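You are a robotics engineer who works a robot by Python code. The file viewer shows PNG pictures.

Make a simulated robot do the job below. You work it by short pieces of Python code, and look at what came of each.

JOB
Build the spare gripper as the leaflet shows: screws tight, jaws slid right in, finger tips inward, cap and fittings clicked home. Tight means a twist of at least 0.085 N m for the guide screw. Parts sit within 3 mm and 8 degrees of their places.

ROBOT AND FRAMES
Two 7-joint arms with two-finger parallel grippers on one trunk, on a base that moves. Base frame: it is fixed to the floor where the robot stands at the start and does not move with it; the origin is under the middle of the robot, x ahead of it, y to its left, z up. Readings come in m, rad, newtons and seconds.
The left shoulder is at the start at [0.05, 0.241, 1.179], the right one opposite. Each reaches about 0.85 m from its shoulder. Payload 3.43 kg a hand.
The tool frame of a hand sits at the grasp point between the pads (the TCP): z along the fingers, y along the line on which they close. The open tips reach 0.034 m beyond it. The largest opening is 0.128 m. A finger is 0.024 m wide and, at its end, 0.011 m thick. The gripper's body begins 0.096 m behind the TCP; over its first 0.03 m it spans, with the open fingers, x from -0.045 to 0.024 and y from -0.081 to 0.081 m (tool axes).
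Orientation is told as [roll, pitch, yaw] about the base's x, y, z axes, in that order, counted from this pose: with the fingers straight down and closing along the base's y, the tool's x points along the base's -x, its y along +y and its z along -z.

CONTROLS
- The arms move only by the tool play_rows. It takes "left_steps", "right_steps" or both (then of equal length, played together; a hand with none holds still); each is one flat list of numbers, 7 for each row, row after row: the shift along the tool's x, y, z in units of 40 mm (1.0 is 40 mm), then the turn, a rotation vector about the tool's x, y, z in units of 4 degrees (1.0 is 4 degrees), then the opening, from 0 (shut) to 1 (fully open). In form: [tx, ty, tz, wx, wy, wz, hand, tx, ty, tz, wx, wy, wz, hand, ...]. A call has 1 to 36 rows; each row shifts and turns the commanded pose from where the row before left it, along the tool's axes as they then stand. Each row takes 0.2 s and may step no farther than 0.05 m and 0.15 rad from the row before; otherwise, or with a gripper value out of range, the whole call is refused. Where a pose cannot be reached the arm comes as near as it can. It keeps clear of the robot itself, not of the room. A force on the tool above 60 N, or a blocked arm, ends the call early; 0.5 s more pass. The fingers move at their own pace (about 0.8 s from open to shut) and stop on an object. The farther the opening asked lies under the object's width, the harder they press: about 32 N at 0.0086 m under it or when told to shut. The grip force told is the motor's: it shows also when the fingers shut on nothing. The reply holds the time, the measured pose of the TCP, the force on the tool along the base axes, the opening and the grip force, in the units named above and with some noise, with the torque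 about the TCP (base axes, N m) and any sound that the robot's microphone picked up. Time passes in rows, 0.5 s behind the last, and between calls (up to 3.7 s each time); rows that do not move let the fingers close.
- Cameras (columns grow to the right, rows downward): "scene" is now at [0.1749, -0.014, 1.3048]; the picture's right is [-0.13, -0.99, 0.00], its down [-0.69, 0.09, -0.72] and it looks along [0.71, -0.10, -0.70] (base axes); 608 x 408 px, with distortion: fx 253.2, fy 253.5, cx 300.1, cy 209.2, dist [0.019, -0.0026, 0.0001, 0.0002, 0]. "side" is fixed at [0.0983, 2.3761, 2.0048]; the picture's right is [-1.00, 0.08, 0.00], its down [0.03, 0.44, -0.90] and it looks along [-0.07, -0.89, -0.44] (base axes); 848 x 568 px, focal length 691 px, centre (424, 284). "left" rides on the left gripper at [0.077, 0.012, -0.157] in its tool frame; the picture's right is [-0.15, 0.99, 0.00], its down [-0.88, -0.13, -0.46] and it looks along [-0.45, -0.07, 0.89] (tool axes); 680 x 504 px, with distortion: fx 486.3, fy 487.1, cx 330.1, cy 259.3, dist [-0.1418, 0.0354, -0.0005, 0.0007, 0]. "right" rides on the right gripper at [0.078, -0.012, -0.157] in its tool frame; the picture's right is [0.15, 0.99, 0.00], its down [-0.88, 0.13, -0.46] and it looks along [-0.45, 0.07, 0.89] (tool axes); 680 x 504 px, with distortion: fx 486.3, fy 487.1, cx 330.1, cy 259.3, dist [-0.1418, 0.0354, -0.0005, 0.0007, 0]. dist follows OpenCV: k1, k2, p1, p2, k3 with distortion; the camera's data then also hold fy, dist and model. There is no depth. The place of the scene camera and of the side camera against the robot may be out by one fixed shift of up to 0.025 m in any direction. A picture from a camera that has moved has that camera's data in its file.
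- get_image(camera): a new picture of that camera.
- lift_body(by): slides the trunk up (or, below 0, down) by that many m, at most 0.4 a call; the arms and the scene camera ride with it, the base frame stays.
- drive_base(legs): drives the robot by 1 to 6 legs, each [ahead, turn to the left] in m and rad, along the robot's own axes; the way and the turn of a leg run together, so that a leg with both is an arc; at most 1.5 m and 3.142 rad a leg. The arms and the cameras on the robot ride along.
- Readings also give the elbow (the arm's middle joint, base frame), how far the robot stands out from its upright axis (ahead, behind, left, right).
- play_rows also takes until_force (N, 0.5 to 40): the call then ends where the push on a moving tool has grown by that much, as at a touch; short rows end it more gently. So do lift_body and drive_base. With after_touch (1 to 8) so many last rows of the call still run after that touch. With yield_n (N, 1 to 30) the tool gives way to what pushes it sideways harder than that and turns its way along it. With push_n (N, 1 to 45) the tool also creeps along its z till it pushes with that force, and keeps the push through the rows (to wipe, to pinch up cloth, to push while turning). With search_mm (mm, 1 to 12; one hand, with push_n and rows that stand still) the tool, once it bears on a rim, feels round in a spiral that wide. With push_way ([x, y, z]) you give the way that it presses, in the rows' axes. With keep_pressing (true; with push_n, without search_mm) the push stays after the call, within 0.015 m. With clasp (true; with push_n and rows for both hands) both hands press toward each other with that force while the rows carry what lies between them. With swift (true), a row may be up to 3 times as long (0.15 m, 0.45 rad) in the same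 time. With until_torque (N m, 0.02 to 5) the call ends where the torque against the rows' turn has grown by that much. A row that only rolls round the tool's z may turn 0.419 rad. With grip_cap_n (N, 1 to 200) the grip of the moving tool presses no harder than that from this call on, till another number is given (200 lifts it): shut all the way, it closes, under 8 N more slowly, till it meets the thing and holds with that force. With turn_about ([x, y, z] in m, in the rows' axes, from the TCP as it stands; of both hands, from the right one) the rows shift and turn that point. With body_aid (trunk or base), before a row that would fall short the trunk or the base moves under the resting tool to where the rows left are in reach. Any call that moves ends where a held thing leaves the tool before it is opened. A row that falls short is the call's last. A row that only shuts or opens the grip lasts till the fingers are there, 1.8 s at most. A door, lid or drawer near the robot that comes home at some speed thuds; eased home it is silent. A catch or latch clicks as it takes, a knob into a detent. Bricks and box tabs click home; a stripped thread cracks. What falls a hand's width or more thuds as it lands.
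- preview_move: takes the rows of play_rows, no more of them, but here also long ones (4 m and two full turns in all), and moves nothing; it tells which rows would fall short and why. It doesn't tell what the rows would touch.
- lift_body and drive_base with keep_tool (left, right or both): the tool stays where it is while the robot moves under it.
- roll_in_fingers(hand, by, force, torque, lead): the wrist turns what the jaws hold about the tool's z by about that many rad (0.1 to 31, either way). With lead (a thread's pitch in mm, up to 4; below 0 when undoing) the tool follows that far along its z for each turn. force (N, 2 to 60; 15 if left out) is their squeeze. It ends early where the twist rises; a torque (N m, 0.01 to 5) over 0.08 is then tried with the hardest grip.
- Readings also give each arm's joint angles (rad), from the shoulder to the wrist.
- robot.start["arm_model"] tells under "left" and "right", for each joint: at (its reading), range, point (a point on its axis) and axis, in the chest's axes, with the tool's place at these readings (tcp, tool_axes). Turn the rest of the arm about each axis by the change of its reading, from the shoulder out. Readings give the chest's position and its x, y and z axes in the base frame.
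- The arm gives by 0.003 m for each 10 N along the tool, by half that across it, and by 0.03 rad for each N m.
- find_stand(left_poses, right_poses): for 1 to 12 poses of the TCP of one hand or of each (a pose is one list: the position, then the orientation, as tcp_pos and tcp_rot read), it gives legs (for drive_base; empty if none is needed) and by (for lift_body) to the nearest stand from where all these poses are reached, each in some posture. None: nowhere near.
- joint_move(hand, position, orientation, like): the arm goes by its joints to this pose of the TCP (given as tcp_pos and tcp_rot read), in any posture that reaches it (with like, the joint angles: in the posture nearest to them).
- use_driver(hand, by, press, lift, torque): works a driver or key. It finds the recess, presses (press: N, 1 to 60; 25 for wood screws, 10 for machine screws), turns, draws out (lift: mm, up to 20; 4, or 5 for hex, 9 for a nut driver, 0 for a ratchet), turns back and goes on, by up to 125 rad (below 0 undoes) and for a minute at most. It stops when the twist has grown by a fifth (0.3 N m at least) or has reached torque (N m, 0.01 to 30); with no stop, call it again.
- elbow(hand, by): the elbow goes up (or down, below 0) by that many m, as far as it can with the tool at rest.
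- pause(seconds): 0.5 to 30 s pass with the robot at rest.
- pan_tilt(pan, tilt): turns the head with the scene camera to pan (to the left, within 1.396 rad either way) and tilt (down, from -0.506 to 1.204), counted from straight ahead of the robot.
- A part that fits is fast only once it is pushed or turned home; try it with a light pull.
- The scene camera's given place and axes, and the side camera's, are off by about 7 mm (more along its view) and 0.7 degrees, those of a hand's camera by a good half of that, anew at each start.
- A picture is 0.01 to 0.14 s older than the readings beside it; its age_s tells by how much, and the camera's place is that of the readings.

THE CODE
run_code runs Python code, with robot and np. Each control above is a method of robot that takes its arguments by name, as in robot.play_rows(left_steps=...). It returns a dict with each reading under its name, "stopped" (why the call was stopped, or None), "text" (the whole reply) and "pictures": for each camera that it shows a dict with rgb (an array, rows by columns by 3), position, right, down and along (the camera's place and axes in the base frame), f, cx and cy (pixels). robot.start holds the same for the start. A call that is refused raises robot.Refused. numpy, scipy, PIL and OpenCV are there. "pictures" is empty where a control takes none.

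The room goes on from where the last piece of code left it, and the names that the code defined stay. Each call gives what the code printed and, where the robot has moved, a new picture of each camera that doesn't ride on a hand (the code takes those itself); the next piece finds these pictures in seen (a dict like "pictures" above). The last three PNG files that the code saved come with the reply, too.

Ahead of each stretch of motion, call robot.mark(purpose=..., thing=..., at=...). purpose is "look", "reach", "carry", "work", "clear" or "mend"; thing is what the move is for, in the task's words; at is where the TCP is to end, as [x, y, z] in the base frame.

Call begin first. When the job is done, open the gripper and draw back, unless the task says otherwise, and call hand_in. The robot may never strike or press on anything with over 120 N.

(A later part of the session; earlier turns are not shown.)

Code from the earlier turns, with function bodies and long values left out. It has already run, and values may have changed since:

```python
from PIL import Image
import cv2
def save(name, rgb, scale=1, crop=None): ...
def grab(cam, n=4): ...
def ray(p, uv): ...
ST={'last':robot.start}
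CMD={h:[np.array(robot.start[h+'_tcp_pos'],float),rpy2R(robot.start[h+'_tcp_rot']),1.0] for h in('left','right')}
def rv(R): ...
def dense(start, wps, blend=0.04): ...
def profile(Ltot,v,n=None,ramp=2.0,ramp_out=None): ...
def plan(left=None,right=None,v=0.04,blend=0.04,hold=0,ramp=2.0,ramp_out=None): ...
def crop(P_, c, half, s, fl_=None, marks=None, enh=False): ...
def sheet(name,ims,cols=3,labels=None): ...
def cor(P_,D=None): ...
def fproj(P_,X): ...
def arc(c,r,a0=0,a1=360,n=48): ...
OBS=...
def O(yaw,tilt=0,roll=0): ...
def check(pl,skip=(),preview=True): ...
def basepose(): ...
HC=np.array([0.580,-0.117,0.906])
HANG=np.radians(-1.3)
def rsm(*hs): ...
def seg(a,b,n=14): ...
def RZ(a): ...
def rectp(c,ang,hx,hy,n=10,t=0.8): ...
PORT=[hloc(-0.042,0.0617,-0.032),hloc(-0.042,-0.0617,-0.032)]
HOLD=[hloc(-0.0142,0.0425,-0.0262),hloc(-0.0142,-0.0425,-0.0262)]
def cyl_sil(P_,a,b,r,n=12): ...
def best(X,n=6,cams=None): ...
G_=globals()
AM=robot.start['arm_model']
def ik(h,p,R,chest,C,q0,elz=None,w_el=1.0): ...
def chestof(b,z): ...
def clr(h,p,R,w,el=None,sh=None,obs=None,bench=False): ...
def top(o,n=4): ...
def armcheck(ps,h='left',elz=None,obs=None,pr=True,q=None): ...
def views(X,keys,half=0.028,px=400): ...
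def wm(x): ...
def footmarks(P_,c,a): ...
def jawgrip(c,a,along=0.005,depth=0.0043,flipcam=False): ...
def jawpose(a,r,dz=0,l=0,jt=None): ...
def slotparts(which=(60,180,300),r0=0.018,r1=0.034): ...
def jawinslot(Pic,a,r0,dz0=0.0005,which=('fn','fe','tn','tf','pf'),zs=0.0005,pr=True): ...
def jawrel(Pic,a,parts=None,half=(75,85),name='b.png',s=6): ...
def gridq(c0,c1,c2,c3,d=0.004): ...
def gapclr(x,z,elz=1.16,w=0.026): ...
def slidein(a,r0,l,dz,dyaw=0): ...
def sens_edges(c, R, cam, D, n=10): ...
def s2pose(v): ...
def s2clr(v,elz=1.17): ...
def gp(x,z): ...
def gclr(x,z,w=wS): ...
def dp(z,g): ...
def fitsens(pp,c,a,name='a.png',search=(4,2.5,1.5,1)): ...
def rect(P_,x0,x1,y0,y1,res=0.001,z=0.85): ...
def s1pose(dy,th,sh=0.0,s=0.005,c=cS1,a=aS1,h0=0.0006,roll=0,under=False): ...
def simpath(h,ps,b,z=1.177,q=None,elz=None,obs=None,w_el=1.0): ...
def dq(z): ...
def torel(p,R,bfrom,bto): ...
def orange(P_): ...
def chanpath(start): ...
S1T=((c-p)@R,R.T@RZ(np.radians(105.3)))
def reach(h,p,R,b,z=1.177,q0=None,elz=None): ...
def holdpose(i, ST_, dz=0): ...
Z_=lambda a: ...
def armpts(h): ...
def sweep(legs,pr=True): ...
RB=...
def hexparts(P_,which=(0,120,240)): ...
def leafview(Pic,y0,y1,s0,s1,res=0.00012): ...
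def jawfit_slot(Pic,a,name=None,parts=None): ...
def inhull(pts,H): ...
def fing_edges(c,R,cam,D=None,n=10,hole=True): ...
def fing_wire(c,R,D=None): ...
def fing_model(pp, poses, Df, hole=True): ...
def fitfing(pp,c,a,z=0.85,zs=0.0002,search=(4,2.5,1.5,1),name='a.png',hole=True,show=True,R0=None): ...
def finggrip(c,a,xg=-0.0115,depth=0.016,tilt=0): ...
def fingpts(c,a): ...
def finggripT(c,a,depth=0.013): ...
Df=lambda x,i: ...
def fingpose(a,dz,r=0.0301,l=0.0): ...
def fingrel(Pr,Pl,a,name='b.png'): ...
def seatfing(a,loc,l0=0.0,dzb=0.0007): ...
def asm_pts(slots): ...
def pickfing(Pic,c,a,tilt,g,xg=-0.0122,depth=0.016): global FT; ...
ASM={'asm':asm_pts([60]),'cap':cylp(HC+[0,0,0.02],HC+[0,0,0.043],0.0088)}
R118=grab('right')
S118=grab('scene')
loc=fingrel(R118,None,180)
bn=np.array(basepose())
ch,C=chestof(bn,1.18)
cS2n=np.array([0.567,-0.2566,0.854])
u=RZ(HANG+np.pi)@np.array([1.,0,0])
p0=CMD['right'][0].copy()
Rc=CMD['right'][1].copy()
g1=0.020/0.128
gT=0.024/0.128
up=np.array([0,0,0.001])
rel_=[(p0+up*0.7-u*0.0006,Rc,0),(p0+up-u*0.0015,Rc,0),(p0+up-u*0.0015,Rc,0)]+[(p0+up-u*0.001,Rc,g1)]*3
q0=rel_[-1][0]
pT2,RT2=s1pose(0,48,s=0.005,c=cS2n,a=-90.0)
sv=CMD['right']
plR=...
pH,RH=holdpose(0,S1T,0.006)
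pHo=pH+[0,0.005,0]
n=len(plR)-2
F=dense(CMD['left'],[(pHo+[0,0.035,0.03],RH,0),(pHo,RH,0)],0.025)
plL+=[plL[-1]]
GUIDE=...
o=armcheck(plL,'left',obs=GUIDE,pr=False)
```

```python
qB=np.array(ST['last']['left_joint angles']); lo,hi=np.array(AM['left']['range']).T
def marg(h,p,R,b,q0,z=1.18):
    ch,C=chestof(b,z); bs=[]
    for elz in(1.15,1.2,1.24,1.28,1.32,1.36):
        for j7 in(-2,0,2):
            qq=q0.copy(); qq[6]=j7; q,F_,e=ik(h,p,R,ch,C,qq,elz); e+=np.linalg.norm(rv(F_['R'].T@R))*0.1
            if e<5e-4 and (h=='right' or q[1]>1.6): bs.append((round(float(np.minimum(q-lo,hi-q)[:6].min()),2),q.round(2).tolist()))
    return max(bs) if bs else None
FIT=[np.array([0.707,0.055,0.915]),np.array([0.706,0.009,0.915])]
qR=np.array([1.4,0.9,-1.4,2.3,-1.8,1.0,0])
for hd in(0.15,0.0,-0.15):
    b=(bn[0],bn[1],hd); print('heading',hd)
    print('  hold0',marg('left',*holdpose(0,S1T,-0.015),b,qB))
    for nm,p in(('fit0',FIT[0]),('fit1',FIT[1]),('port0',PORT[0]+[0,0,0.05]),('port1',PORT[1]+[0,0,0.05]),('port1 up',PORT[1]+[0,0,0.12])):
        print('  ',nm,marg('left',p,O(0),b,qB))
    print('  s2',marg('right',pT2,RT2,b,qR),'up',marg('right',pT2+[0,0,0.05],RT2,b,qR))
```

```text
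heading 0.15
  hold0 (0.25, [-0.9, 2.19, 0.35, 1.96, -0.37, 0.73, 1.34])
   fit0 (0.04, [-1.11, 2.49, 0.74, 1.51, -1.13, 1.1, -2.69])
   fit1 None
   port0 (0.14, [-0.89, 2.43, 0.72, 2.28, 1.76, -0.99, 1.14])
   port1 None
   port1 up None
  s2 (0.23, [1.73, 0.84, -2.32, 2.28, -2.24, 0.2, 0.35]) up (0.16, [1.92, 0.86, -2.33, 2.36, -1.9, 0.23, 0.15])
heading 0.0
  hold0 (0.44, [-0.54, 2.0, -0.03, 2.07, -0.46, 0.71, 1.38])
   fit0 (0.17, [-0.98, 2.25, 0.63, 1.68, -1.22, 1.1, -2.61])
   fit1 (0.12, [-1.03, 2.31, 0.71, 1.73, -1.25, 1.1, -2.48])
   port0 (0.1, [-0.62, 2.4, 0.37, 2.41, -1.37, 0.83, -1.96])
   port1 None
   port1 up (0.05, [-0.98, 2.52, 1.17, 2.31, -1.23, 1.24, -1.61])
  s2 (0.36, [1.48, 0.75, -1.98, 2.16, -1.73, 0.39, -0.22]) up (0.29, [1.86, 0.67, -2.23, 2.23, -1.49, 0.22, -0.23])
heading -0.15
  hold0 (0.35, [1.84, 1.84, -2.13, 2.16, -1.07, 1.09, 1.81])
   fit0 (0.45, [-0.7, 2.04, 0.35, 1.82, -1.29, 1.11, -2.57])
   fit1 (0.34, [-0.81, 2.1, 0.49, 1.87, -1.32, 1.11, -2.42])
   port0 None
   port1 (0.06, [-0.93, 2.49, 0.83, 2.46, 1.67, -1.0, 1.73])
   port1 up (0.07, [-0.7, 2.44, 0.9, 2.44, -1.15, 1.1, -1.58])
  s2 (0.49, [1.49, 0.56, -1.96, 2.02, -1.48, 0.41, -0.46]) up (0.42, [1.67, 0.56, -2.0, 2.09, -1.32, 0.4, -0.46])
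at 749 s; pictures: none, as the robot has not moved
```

```python
import inspect
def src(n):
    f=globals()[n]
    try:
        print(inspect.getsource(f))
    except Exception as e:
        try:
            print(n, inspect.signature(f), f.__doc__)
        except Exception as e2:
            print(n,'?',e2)
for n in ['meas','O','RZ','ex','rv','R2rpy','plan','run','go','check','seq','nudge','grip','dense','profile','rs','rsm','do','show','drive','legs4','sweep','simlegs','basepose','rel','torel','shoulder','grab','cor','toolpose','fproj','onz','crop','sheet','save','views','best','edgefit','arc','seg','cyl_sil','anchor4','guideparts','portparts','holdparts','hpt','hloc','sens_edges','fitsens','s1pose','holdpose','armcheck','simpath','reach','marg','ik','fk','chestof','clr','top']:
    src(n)
print(CMD)
print(rel_)
print(S1T)
```

```text
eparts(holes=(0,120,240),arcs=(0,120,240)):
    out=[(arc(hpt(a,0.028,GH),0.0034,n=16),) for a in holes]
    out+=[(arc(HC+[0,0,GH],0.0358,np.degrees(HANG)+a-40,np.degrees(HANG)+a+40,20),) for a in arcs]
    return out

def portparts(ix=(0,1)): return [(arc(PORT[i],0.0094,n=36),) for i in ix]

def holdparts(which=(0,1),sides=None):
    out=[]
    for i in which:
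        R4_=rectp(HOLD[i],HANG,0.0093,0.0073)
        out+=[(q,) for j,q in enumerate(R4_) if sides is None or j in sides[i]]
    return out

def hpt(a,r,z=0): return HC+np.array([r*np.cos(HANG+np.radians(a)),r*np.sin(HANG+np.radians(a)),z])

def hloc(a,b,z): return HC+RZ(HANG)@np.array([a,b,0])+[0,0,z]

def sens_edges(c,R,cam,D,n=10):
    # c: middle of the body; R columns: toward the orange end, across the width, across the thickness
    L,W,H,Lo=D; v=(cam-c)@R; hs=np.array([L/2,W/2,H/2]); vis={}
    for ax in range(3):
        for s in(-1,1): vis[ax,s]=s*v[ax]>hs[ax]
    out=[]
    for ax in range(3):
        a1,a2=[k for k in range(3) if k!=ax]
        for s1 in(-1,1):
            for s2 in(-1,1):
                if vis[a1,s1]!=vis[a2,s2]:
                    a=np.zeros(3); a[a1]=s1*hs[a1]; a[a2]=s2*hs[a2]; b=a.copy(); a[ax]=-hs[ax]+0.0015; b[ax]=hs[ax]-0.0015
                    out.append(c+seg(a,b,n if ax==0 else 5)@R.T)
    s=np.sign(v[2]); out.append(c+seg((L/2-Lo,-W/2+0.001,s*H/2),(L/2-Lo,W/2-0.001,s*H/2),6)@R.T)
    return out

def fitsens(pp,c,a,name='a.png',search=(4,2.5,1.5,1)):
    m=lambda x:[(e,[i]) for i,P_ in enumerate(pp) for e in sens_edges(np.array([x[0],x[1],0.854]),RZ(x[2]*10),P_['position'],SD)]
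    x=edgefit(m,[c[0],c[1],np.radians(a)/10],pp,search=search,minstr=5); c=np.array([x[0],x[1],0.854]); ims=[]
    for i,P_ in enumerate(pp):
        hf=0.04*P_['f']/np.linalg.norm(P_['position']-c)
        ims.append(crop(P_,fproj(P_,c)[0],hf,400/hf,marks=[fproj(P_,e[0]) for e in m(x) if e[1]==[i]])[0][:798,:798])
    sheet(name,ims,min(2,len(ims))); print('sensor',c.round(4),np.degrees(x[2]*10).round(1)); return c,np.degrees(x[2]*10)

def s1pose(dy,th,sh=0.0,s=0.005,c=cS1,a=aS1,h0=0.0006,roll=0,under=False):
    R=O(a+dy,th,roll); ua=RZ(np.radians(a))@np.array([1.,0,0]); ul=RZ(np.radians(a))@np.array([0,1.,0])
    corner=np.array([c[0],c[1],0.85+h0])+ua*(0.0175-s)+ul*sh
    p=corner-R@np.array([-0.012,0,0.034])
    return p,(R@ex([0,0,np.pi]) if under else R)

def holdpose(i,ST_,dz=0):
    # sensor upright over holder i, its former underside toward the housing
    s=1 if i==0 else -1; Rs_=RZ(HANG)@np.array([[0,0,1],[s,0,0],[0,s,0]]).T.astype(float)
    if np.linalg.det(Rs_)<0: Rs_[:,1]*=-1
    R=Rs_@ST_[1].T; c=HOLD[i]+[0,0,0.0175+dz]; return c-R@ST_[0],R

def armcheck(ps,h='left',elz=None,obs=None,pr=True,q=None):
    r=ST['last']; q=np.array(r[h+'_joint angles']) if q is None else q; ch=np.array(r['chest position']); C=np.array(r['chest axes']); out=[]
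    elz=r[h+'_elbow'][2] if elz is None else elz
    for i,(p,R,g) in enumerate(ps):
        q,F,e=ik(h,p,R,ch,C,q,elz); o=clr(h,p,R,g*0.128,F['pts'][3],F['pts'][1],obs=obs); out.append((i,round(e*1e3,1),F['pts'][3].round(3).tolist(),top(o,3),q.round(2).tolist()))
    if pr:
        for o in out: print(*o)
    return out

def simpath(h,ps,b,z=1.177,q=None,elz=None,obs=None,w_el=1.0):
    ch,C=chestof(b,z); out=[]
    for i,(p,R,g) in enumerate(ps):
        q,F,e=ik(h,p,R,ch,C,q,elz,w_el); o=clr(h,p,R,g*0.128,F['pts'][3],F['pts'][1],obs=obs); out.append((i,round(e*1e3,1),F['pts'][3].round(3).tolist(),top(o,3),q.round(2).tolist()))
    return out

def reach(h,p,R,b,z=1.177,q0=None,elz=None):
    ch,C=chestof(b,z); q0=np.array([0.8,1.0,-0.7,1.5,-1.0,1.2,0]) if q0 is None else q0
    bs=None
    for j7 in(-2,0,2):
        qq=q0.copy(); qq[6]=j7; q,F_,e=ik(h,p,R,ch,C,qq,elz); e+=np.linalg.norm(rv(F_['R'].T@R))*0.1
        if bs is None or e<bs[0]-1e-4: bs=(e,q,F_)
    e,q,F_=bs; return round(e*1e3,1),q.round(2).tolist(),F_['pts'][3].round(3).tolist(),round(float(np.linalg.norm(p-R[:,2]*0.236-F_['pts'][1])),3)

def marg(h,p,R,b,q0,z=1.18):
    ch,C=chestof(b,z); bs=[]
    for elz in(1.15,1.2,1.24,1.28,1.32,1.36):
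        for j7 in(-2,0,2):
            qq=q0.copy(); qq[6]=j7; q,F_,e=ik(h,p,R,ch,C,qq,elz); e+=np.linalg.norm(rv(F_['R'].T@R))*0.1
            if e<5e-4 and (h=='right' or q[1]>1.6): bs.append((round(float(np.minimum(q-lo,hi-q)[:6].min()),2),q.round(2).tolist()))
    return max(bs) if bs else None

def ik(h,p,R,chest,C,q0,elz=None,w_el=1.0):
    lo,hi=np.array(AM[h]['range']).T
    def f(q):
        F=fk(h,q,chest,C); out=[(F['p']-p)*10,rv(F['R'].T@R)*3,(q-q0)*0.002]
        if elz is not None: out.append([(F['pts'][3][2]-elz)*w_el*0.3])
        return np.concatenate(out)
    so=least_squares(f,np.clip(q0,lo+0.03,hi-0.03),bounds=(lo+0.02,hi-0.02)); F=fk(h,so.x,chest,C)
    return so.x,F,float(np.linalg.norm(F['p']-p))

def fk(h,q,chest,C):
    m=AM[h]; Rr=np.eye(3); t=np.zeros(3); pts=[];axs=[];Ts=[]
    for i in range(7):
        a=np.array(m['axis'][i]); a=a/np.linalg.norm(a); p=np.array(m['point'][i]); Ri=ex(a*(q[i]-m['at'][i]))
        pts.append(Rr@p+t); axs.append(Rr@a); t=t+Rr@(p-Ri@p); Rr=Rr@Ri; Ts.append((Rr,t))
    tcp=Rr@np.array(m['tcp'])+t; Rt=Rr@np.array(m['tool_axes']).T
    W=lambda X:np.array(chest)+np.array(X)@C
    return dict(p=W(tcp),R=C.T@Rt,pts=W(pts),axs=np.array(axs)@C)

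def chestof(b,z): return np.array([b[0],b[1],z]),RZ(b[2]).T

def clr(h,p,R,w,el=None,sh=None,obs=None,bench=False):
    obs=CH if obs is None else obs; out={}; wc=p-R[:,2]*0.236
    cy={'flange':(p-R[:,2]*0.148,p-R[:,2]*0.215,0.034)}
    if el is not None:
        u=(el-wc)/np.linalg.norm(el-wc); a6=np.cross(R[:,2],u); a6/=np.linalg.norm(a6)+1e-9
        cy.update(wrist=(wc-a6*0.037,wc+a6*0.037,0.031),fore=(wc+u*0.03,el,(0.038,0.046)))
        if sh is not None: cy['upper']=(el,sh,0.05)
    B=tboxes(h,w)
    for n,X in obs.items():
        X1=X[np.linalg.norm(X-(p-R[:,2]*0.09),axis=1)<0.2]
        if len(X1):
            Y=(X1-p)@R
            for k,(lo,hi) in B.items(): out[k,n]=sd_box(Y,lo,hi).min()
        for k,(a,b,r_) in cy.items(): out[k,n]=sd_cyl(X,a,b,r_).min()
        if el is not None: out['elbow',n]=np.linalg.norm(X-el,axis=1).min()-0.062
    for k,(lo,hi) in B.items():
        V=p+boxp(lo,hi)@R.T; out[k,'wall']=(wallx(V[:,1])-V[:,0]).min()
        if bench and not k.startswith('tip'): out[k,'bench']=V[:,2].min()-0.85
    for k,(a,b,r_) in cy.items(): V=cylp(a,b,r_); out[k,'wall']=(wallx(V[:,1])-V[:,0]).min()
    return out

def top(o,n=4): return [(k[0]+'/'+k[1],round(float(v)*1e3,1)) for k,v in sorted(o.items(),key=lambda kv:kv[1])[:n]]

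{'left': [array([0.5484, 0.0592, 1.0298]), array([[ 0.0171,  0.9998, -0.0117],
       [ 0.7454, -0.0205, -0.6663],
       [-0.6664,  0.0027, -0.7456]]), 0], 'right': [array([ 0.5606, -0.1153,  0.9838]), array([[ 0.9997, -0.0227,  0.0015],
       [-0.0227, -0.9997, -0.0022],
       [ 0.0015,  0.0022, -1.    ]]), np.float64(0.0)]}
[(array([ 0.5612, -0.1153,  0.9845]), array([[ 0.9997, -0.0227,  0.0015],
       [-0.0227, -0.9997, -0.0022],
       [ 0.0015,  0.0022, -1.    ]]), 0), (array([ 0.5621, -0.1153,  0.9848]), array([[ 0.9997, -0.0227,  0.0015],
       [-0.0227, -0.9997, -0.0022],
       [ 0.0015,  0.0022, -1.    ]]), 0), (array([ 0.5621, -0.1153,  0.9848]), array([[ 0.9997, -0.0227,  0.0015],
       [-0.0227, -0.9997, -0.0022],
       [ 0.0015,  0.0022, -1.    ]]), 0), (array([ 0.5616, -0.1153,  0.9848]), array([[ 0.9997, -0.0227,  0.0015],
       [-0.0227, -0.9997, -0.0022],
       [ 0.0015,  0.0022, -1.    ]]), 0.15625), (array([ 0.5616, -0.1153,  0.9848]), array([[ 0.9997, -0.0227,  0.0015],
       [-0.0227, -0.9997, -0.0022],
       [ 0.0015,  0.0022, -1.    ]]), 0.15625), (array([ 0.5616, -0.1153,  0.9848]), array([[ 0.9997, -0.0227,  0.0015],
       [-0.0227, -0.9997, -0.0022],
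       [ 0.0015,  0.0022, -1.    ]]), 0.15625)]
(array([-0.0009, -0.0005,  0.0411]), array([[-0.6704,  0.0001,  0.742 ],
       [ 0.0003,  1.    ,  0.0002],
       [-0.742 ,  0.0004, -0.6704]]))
at 749 s; pictures: none, as the robot has not moved
```

```python
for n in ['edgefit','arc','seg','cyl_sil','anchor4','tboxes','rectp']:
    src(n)
print({k:(np.array(v).shape, np.array(v).min(0).round(3), np.array(v).max(0).round(3)) for k,v in OBS.items()})
print(list(RB.keys()), list(ASM.keys()), list(GUIDE.keys()) if isinstance(GUIDE,dict) else GUIDE.shape)
import os
print(sorted(os.listdir('.'))[:200])
```

```text
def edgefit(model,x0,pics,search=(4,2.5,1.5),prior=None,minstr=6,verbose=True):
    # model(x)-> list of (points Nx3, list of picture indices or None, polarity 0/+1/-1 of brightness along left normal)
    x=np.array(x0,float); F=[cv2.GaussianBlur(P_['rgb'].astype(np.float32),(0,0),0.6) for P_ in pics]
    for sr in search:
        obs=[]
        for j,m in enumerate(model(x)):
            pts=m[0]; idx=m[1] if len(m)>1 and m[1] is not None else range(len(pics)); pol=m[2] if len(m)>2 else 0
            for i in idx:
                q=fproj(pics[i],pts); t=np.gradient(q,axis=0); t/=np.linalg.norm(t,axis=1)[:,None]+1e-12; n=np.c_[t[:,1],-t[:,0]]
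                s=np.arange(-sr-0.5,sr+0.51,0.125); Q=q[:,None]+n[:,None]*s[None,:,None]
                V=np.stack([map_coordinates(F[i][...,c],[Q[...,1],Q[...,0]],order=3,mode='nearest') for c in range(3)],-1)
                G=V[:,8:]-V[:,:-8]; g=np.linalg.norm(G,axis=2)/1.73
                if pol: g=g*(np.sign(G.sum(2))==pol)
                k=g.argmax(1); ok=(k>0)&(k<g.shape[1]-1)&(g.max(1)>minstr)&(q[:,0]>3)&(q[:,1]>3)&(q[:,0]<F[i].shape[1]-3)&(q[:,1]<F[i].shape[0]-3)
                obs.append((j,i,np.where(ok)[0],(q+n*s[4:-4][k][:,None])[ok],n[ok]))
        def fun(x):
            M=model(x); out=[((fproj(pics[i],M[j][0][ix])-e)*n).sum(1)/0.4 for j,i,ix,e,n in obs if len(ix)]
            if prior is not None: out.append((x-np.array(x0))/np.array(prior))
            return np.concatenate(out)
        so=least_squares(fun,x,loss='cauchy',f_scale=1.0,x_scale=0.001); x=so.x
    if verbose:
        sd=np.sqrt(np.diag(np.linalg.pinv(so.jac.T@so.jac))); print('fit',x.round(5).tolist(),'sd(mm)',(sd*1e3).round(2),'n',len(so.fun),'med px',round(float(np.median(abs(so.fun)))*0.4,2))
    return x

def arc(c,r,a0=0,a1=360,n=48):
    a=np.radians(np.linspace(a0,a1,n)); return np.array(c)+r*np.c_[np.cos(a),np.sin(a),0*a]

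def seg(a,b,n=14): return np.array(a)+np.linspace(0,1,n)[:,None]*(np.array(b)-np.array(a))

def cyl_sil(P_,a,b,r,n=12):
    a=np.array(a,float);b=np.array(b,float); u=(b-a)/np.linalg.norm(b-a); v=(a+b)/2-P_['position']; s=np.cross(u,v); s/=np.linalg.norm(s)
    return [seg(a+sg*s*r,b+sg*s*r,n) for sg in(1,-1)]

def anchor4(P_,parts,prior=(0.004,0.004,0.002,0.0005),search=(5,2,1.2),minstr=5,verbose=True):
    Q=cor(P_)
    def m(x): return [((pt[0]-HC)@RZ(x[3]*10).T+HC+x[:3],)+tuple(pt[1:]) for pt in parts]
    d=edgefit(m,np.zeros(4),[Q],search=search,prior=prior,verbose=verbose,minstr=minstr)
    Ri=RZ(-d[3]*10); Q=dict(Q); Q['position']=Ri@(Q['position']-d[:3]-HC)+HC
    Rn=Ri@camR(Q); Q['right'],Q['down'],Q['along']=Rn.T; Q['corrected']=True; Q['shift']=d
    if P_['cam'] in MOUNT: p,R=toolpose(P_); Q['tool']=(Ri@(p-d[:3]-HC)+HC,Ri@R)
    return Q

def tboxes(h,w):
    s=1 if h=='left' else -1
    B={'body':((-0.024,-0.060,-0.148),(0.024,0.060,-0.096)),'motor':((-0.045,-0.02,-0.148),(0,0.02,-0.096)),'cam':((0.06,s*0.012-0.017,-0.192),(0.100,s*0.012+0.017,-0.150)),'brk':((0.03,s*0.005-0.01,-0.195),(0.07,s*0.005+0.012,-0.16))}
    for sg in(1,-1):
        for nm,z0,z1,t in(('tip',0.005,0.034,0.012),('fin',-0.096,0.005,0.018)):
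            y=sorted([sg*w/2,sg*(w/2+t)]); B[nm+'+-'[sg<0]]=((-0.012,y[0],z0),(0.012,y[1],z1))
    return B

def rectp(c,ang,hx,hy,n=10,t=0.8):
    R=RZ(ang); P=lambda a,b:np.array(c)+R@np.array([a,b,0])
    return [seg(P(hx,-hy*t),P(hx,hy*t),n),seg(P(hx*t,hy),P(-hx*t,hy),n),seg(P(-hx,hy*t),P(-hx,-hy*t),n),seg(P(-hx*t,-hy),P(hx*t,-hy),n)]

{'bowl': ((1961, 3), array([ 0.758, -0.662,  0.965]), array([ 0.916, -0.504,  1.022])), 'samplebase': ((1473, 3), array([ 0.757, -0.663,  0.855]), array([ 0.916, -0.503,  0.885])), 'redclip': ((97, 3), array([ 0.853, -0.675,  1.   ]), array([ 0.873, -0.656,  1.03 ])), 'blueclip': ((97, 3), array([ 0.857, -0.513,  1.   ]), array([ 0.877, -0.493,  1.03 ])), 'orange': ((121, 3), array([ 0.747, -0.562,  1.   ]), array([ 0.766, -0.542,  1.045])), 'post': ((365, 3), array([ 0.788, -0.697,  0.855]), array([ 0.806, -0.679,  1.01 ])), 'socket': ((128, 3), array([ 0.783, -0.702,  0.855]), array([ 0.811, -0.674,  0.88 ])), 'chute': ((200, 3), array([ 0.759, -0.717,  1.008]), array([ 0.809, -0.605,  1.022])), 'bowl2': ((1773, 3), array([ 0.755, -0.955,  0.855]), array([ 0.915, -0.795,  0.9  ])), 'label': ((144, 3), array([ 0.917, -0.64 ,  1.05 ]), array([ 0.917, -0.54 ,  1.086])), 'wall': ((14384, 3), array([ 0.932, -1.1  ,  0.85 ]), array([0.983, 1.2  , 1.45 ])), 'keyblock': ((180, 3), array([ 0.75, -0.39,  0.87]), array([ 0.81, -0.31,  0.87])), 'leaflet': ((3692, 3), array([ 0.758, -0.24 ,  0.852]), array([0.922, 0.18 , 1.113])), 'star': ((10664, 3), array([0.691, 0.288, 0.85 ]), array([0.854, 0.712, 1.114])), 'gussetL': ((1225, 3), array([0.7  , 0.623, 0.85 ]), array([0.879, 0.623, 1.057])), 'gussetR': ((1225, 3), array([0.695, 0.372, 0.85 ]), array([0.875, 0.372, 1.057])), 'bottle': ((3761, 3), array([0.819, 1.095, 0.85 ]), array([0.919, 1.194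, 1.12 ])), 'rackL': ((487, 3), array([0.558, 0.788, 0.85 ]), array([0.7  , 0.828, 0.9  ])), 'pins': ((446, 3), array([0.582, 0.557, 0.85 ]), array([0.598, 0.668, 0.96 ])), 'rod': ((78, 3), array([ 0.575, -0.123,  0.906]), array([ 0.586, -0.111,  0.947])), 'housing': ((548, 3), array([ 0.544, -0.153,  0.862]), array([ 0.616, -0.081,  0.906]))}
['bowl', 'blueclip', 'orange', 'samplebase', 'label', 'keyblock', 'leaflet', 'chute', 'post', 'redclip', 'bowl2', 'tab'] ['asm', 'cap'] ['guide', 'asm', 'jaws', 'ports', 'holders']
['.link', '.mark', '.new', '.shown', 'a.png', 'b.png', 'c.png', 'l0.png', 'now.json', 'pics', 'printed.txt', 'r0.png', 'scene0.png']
at 749 s; pictures: none, as the robot has not moved
```

```python
Sx=grab('scene',6); Rx=grab('right',3); Lx=grab('left',3); Dx=grab('side',3)
save('a.png',Sx['rgb'],2.5)
sheet('b.png',[Rx['rgb'][::-1,::-1],Lx['rgb']],2)
save('c.png',Dx['rgb'],1.8)
r=ST['last']; print(r['text'])
```

```text
time_s: 749.3
left_tcp_pos: [0.5491, 0.0602, 1.0297]
left_tcp_rot: [0.003, -0.729, -1.592]
left_wrist_force: [-1.4, 0.6, -0.5]
left_ft_torque: [0.01, -0.02, -0.03]
left_gripper_width: 0.0111
left_finger_force: 31.9
left_joint angles: [-0.702, 2.283, 0.374, 1.669, -0.248, 1.225, 1.267]
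left_elbow: [0.2771, 0.2114, 1.3255]
right_tcp_pos: [0.5594, -0.115, 0.9852]
right_tcp_rot: [-0.002, 0.001, 3.123]
right_wrist_force: [0.1, -0.8, 2.3]
right_ft_torque: [-0.03, 0.02, -0.03]
right_gripper_width: 0.0143
right_finger_force: 31.6
right_joint angles: [1.737, 0.017, -1.609, 1.63, -1.41, 1.525, 1.941]
right_elbow: [0.6437, -0.4037, 1.2298]
right joints allow a turn about the tool's z of: [1.047, -4.887]
trunk travel left (down, up): [-0.352, 0.049]
robot x, y, heading: [0.2348, -0.2985, 0.318]
stands out: [0.509, 0.28, 0.542, 0.294]
chest position: [0.2355, -0.2992, 1.1807]
chest axes: [[0.9505, 0.3107, 0.0002], [-0.3107, 0.9505, 0.0], [-0.0002, -0.0001, 1.0]]
head pan, tilt: [0.019, 0.721]
stops so far: 3
at 749 s; pictures: a.png, b.png, c.png
```

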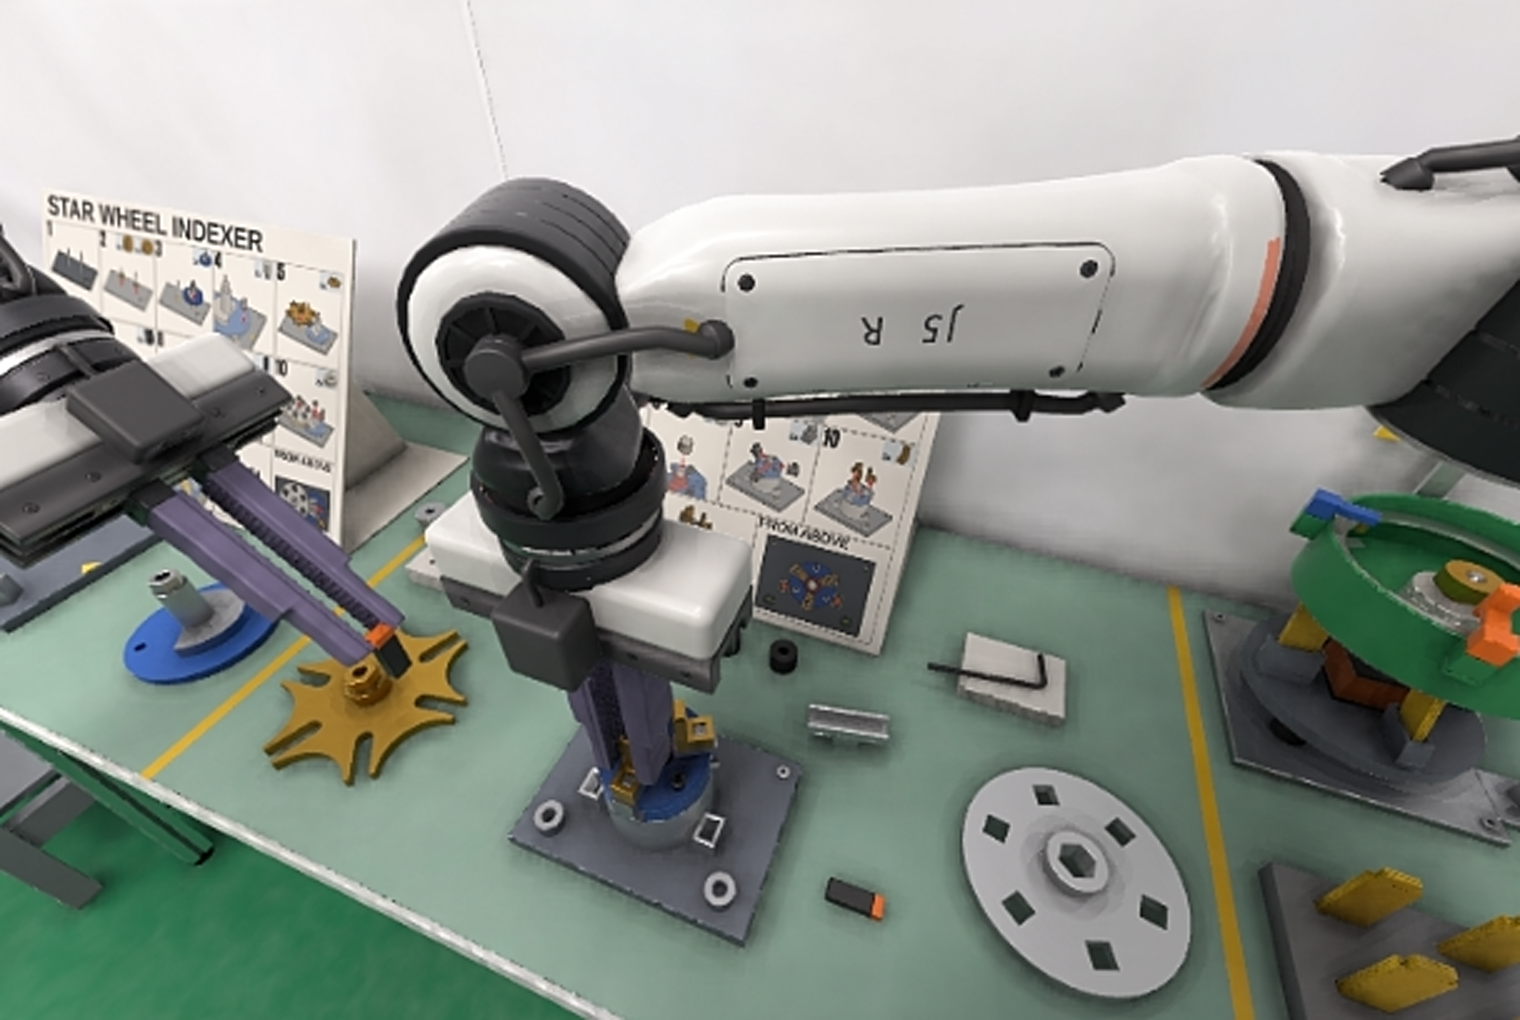

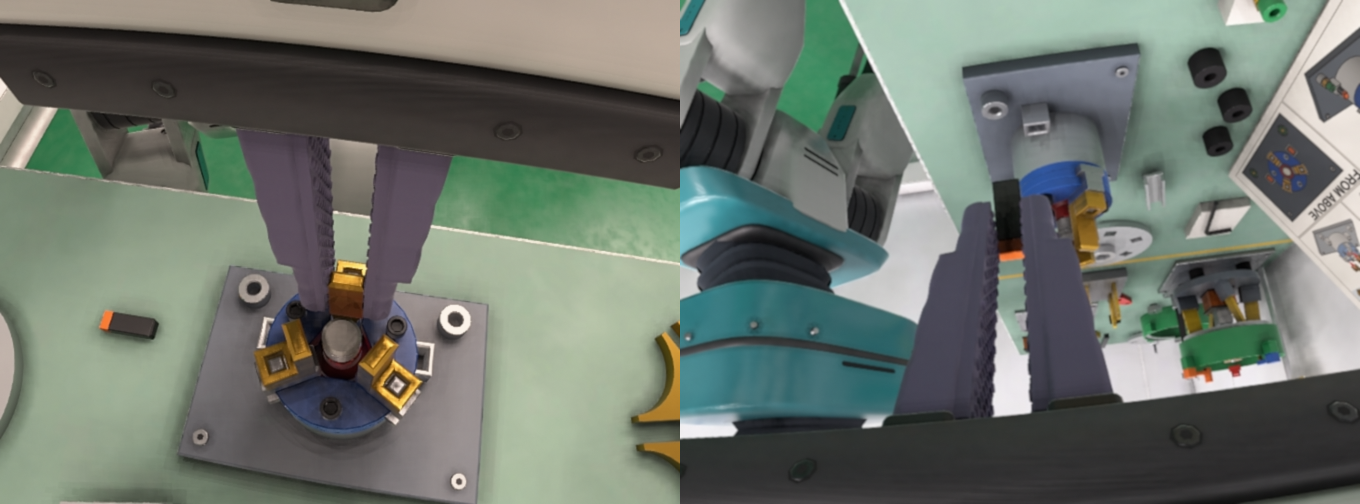

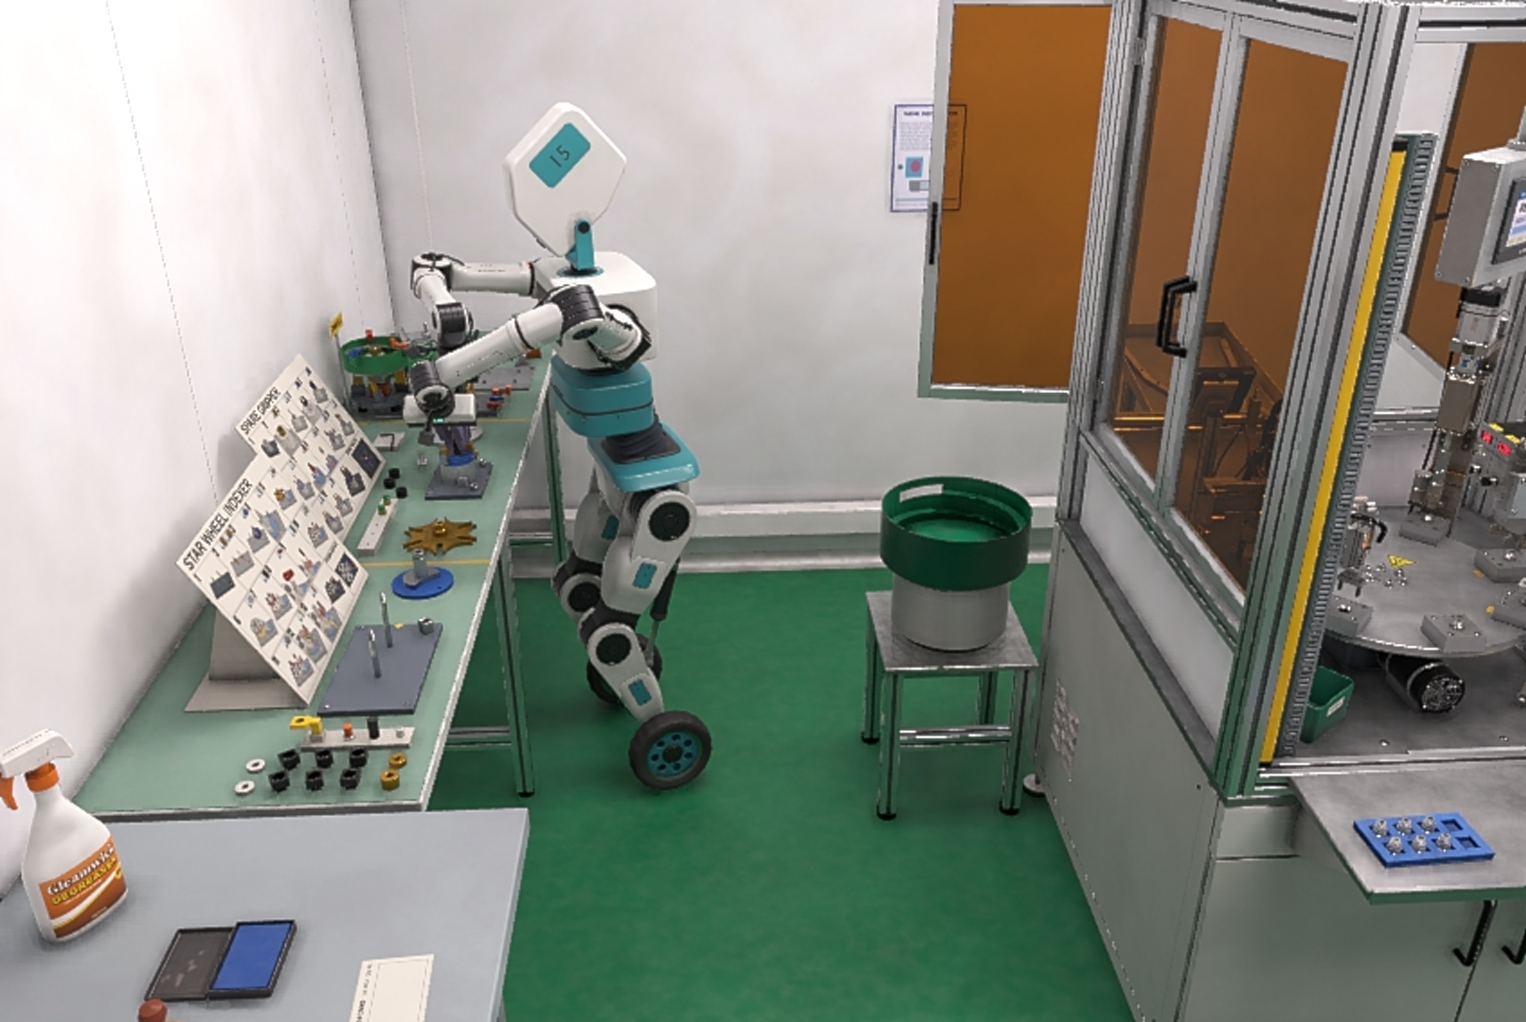

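```python
Xf=np.array([0.7065,0.032,0.878])
bb=best(Xf,12); print(bb)
ks=[k for _,k in bb][:8]
sheet('a.png',views(Xf,ks,half=0.05,px=400),4,ks)
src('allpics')
```

```text
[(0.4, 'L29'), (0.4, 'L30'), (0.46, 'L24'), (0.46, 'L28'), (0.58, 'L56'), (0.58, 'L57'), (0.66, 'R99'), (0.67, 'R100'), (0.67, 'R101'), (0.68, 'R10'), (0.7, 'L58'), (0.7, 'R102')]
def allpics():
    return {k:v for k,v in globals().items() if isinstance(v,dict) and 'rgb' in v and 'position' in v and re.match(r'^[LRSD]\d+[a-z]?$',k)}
at 749 s; pictures: a.png
```

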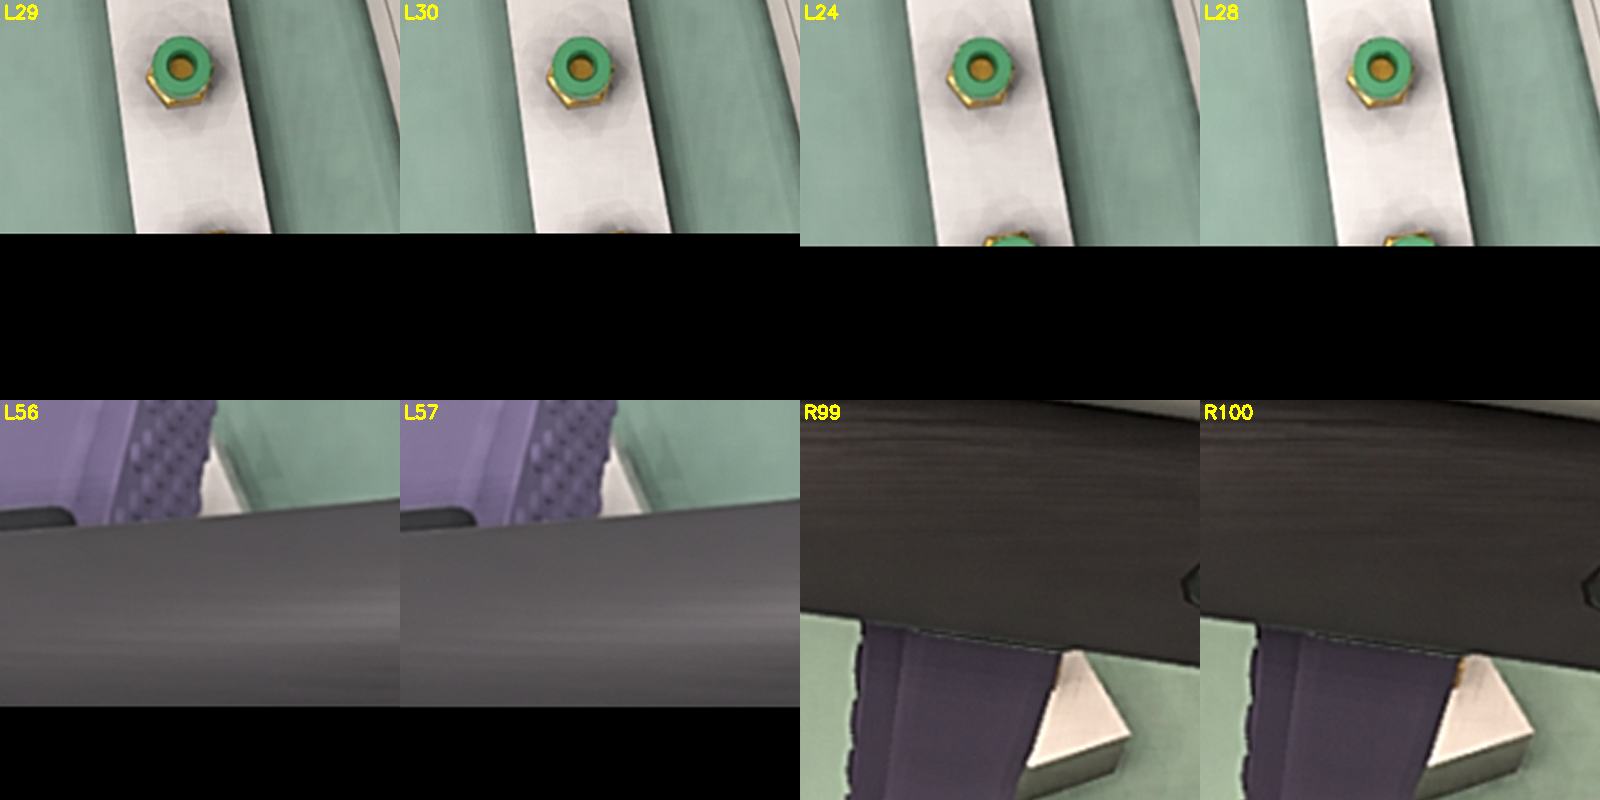

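```python
bb=best(Xf,80); 
ks=[k for _,k in bb]
def greenfrac(k):
    P_=G_[k]; Q=cor(P_); q=fproj(Q,[[0.707,0.055,0.885],[0.706,0.009,0.885]]); out=0
    for u in q:
        x,y=int(u[0]),int(u[1]); pa=P_['rgb'][max(y-12,0):y+12,max(x-12,0):x+12].astype(float)
        if pa.size: out+=((pa[...,1]>pa[...,0]*1.5)&(pa[...,1]>70)).sum()
    return out
good=[(d,k,greenfrac(k),round(float(np.degrees(np.arcsin((G_[k]['position']-Xf)[2]/np.linalg.norm(G_[k]['position']-Xf)))))) for d,k in bb]
good=[g for g in good if g[2]>30]; print(good)
ks=['R106','R111','L101']+[g[1] for g in sorted(good,key=lambda g:g[3])[:5]]
sheet('a.png',views(Xf,ks,half=0.05,px=400),4,ks)
```

```text
[(0.4, 'L29', np.int64(258), 87), (0.4, 'L30', np.int64(291), 87), (0.46, 'L24', np.int64(331), 87), (0.46, 'L28', np.int64(330), 87), (0.68, 'R10', np.int64(654), 46), (0.7, 'R81', np.int64(256), 55), (0.7, 'R9', np.int64(309), 47), (0.71, 'L47', np.int64(486), 44), (0.71, 'L53', np.int64(377), 44), (0.71, 'R107', np.int64(470), 51), (0.72, 'L51', np.int64(225), 44), (0.72, 'R114', np.int64(210), 56), (0.73, 'L12', np.int64(268), 43), (0.73, 'L13', np.int64(268), 43), (0.73, 'L45', np.int64(375), 44), (0.73, 'R106', np.int64(494), 52), (0.74, 'R8', np.int64(545), 55), (0.76, 'L43', np.int64(452), 47), (0.76, 'L44', np.int64(453), 47), (0.76, 'R108', np.int64(425), 54), (0.77, 'L33', np.int64(295), 40), (0.77, 'L34', np.int64(296), 40), (0.77, 'L42', np.int64(414), 48), (0.77, 'L50', np.int64(175), 47), (0.77, 'R86', np.int64(216), 56), (0.78, 'L11', np.int64(505), 46), (0.8, 'L20', np.int64(275), 59), (0.83, 'L31', np.int64(226), 43), (0.83, 'L32', np.int64(225), 43), (0.95, 'R67', np.int64(295), 24), (1.1, 'R27', np.int64(165), 26), (1.1, 'R29', np.int64(170), 26), (1.1, 'R31', np.int64(212), 26), (1.1,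 'R32', np.int64(212), 26), (1.1, 'R33', np.int64(201), 26), (1.1, 'R34', np.int64(211), 26), (1.1, 'R35', np.int64(121), 26), (1.1, 'R36', np.int64(140), 26), (1.1, 'R37', np.int64(182), 26), (1.1, 'R42', np.int64(169), 26), (1.1, 'R44', np.int64(163), 26), (1.11, 'L1', np.int64(213), 57), (1.25, 'L91', np.int64(273), 28), (2.1, 'S1', np.int64(56), 53), (2.15, 'S11', np.int64(57), 52), (2.15, 'S8', np.int64(63), 52), (2.16, 'S13', np.int64(66), 52), (2.21, 'S57', np.int64(52), 49), (2.23, 'S24', np.int64(82), 49), (2.23, 'S31', np.int64(80), 49), (2.25, 'S20', np.int64(58), 50), (2.26, 'S68', np.int64(103), 49), (2.34, 'S92', np.int64(48), 47), (2.7, 'S0', np.int64(42), 39), (3.19, 'S15', np.int64(80), 32), (3.2, 'S14', np.int64(85), 32)]
at 749 s; pictures: a.png
```

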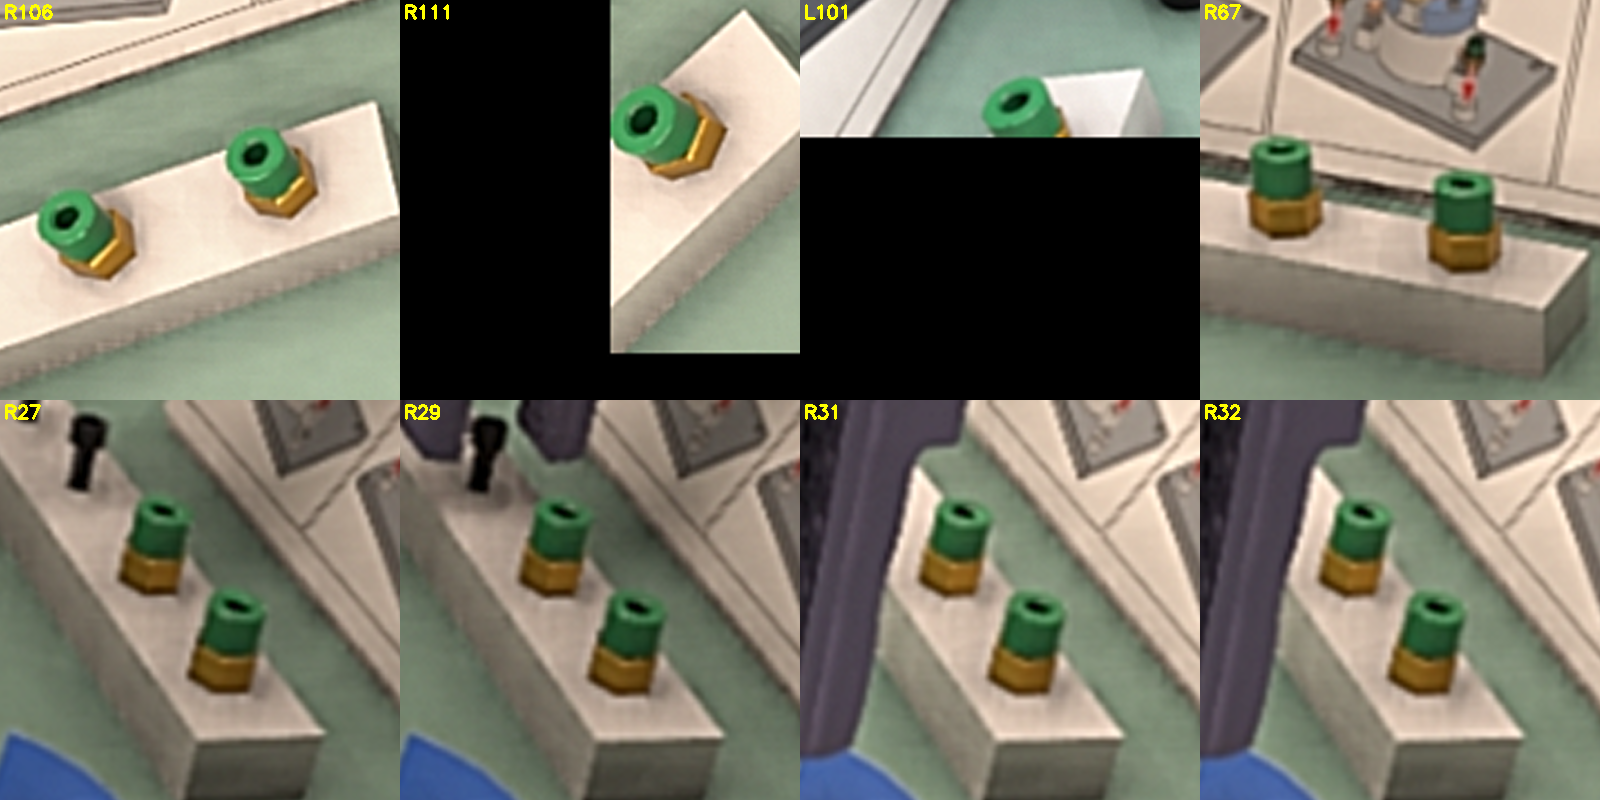

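```python
def hexv(c,af,ang,z):
    a=np.radians(ang+30+60*np.arange(7)); r=af/np.sqrt(3); return np.c_[c[0]+r*np.cos(a),c[1]+r*np.sin(a),z+0*a]   # flats face ang+60k
def fit_edges(c,zt,cam,rg=0.0075,rh=0.0033,hg=0.0135):
    top_=np.array([c[0],c[1],zt]); out=[arc(top_,rh,n=20)]
    v=cam-top_; az=np.degrees(np.arctan2(v[1],v[0]))
    out.append(arc(top_,rg,az+100,az+260,16))
    el=np.degrees(np.arcsin(v[2]/np.linalg.norm(v)))
    if el<70: out+=cyl_sil({'position':cam},top_-[0,0,0.002],top_-[0,0,hg*0.6],rg,6)
    return out
keys=['R10','L47','R107','R106','R8','L43','R67','R31','L11']
pp=[cor(G_[k]) for k in keys]
FIT0=[]
for c in ([0.707,0.055],[0.706,0.009]):
    # coarse: centroid of the dark hole in each picture
    rays=[]
    for k,P_ in zip(keys,pp):
        u=fproj(P_,[c[0],c[1],0.889])[0]; x,y=int(round(u[0])),int(round(u[1])); n=14
        pa=P_['rgb'][y-n:y+n+1,x-n:x+n+1].astype(float)
        if pa.shape[:2]!=(2*n+1,2*n+1): continue
        m=((pa[...,1]>pa[...,0]*1.3)&(pa.sum(2)<110)).astype(np.uint8)
        nl,lab,st,ce=cv2.connectedComponentsWithStats(m)
        if nl<2: continue
        j=1+st[1:,4].argmax(); uv=ce[j]+[x-n,y-n]; rays.append(ray(P_,uv)); 
    A=sum(np.eye(3)-np.outer(v,v)/(v@v) for o,v in rays); b=sum((np.eye(3)-np.outer(v,v)/(v@v))@o for o,v in rays); X=np.linalg.solve(A,b)
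    print(X.round(4),[round(float(np.linalg.norm(np.cross(X-o,v))/np.linalg.norm(v))*1e3,1) for o,v in rays]); FIT0.append(X)
```

```text
[0.7069 0.0597 0.8871] [1.7, 1.8, 1.1, 1.4, 1.0, 1.4, 0.7]
[0.707  0.016  0.8857] [1.7, 2.0, 1.6, 1.1, 2.0, 1.5, 1.1, 1.0, 0.6]
at 749 s; pictures: none, as the robot has not moved
```

```python
def fitwire(c,zt,cam,rg,hg,af,hh,ang,rh=0.0033,full=False):
    top_=np.array([c[0],c[1],zt]); out=[arc(top_,rh,n=20)]
    v=cam-top_; az=np.degrees(np.arctan2(v[1],v[0]))
    out.append(arc(top_,rg,az+100,az+260,16))
    out+=cyl_sil({'position':cam},top_-[0,0,0.002],top_-[0,0,hg*0.6],rg,6)
    out.append(arc(top_-[0,0,hg],rg,az-60,az+60,12))
    V=hexv(c,af,ang,zt-hg-hh)
    for k in range(6):
        nrm=np.array([np.cos(np.radians(ang+60*(k+1))),np.sin(np.radians(ang+60*(k+1))),0])
        vis=nrm@(cam-(V[k]+V[k+1])/2)/np.linalg.norm(v)>0.15
        if vis or full: out.append(seg(V[k]*0.85+V[k+1]*0.15,V[k]*0.15+V[k+1]*0.85,6) if not full else seg(V[k],V[k+1],6))
    return out
keys=['R10','L47','R107','R106','R67','R31']
pp=[cor(G_[k]) for k in keys]
ims=[]
for k,P_ in zip(keys,pp):
    ims.append(crop(P_,fproj(P_,(FIT0[0]+FIT0[1])/2-[0,0,0.01])[0],0.04*P_['f']/np.linalg.norm(P_['position']-FIT0[0]),265/(0.04*P_['f']/np.linalg.norm(P_['position']-FIT0[0])),fl_=bool(P_['down'][2]>0),
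      marks=[fproj(P_,e) for X in FIT0 for e in fitwire(X,0.888,P_['position'],0.0072,0.013,0.0155,0.008,0,full=True)])[0][:528,:528])
sheet('a.png',ims,3,keys)
```

```text
at 749 s; pictures: a.png
```

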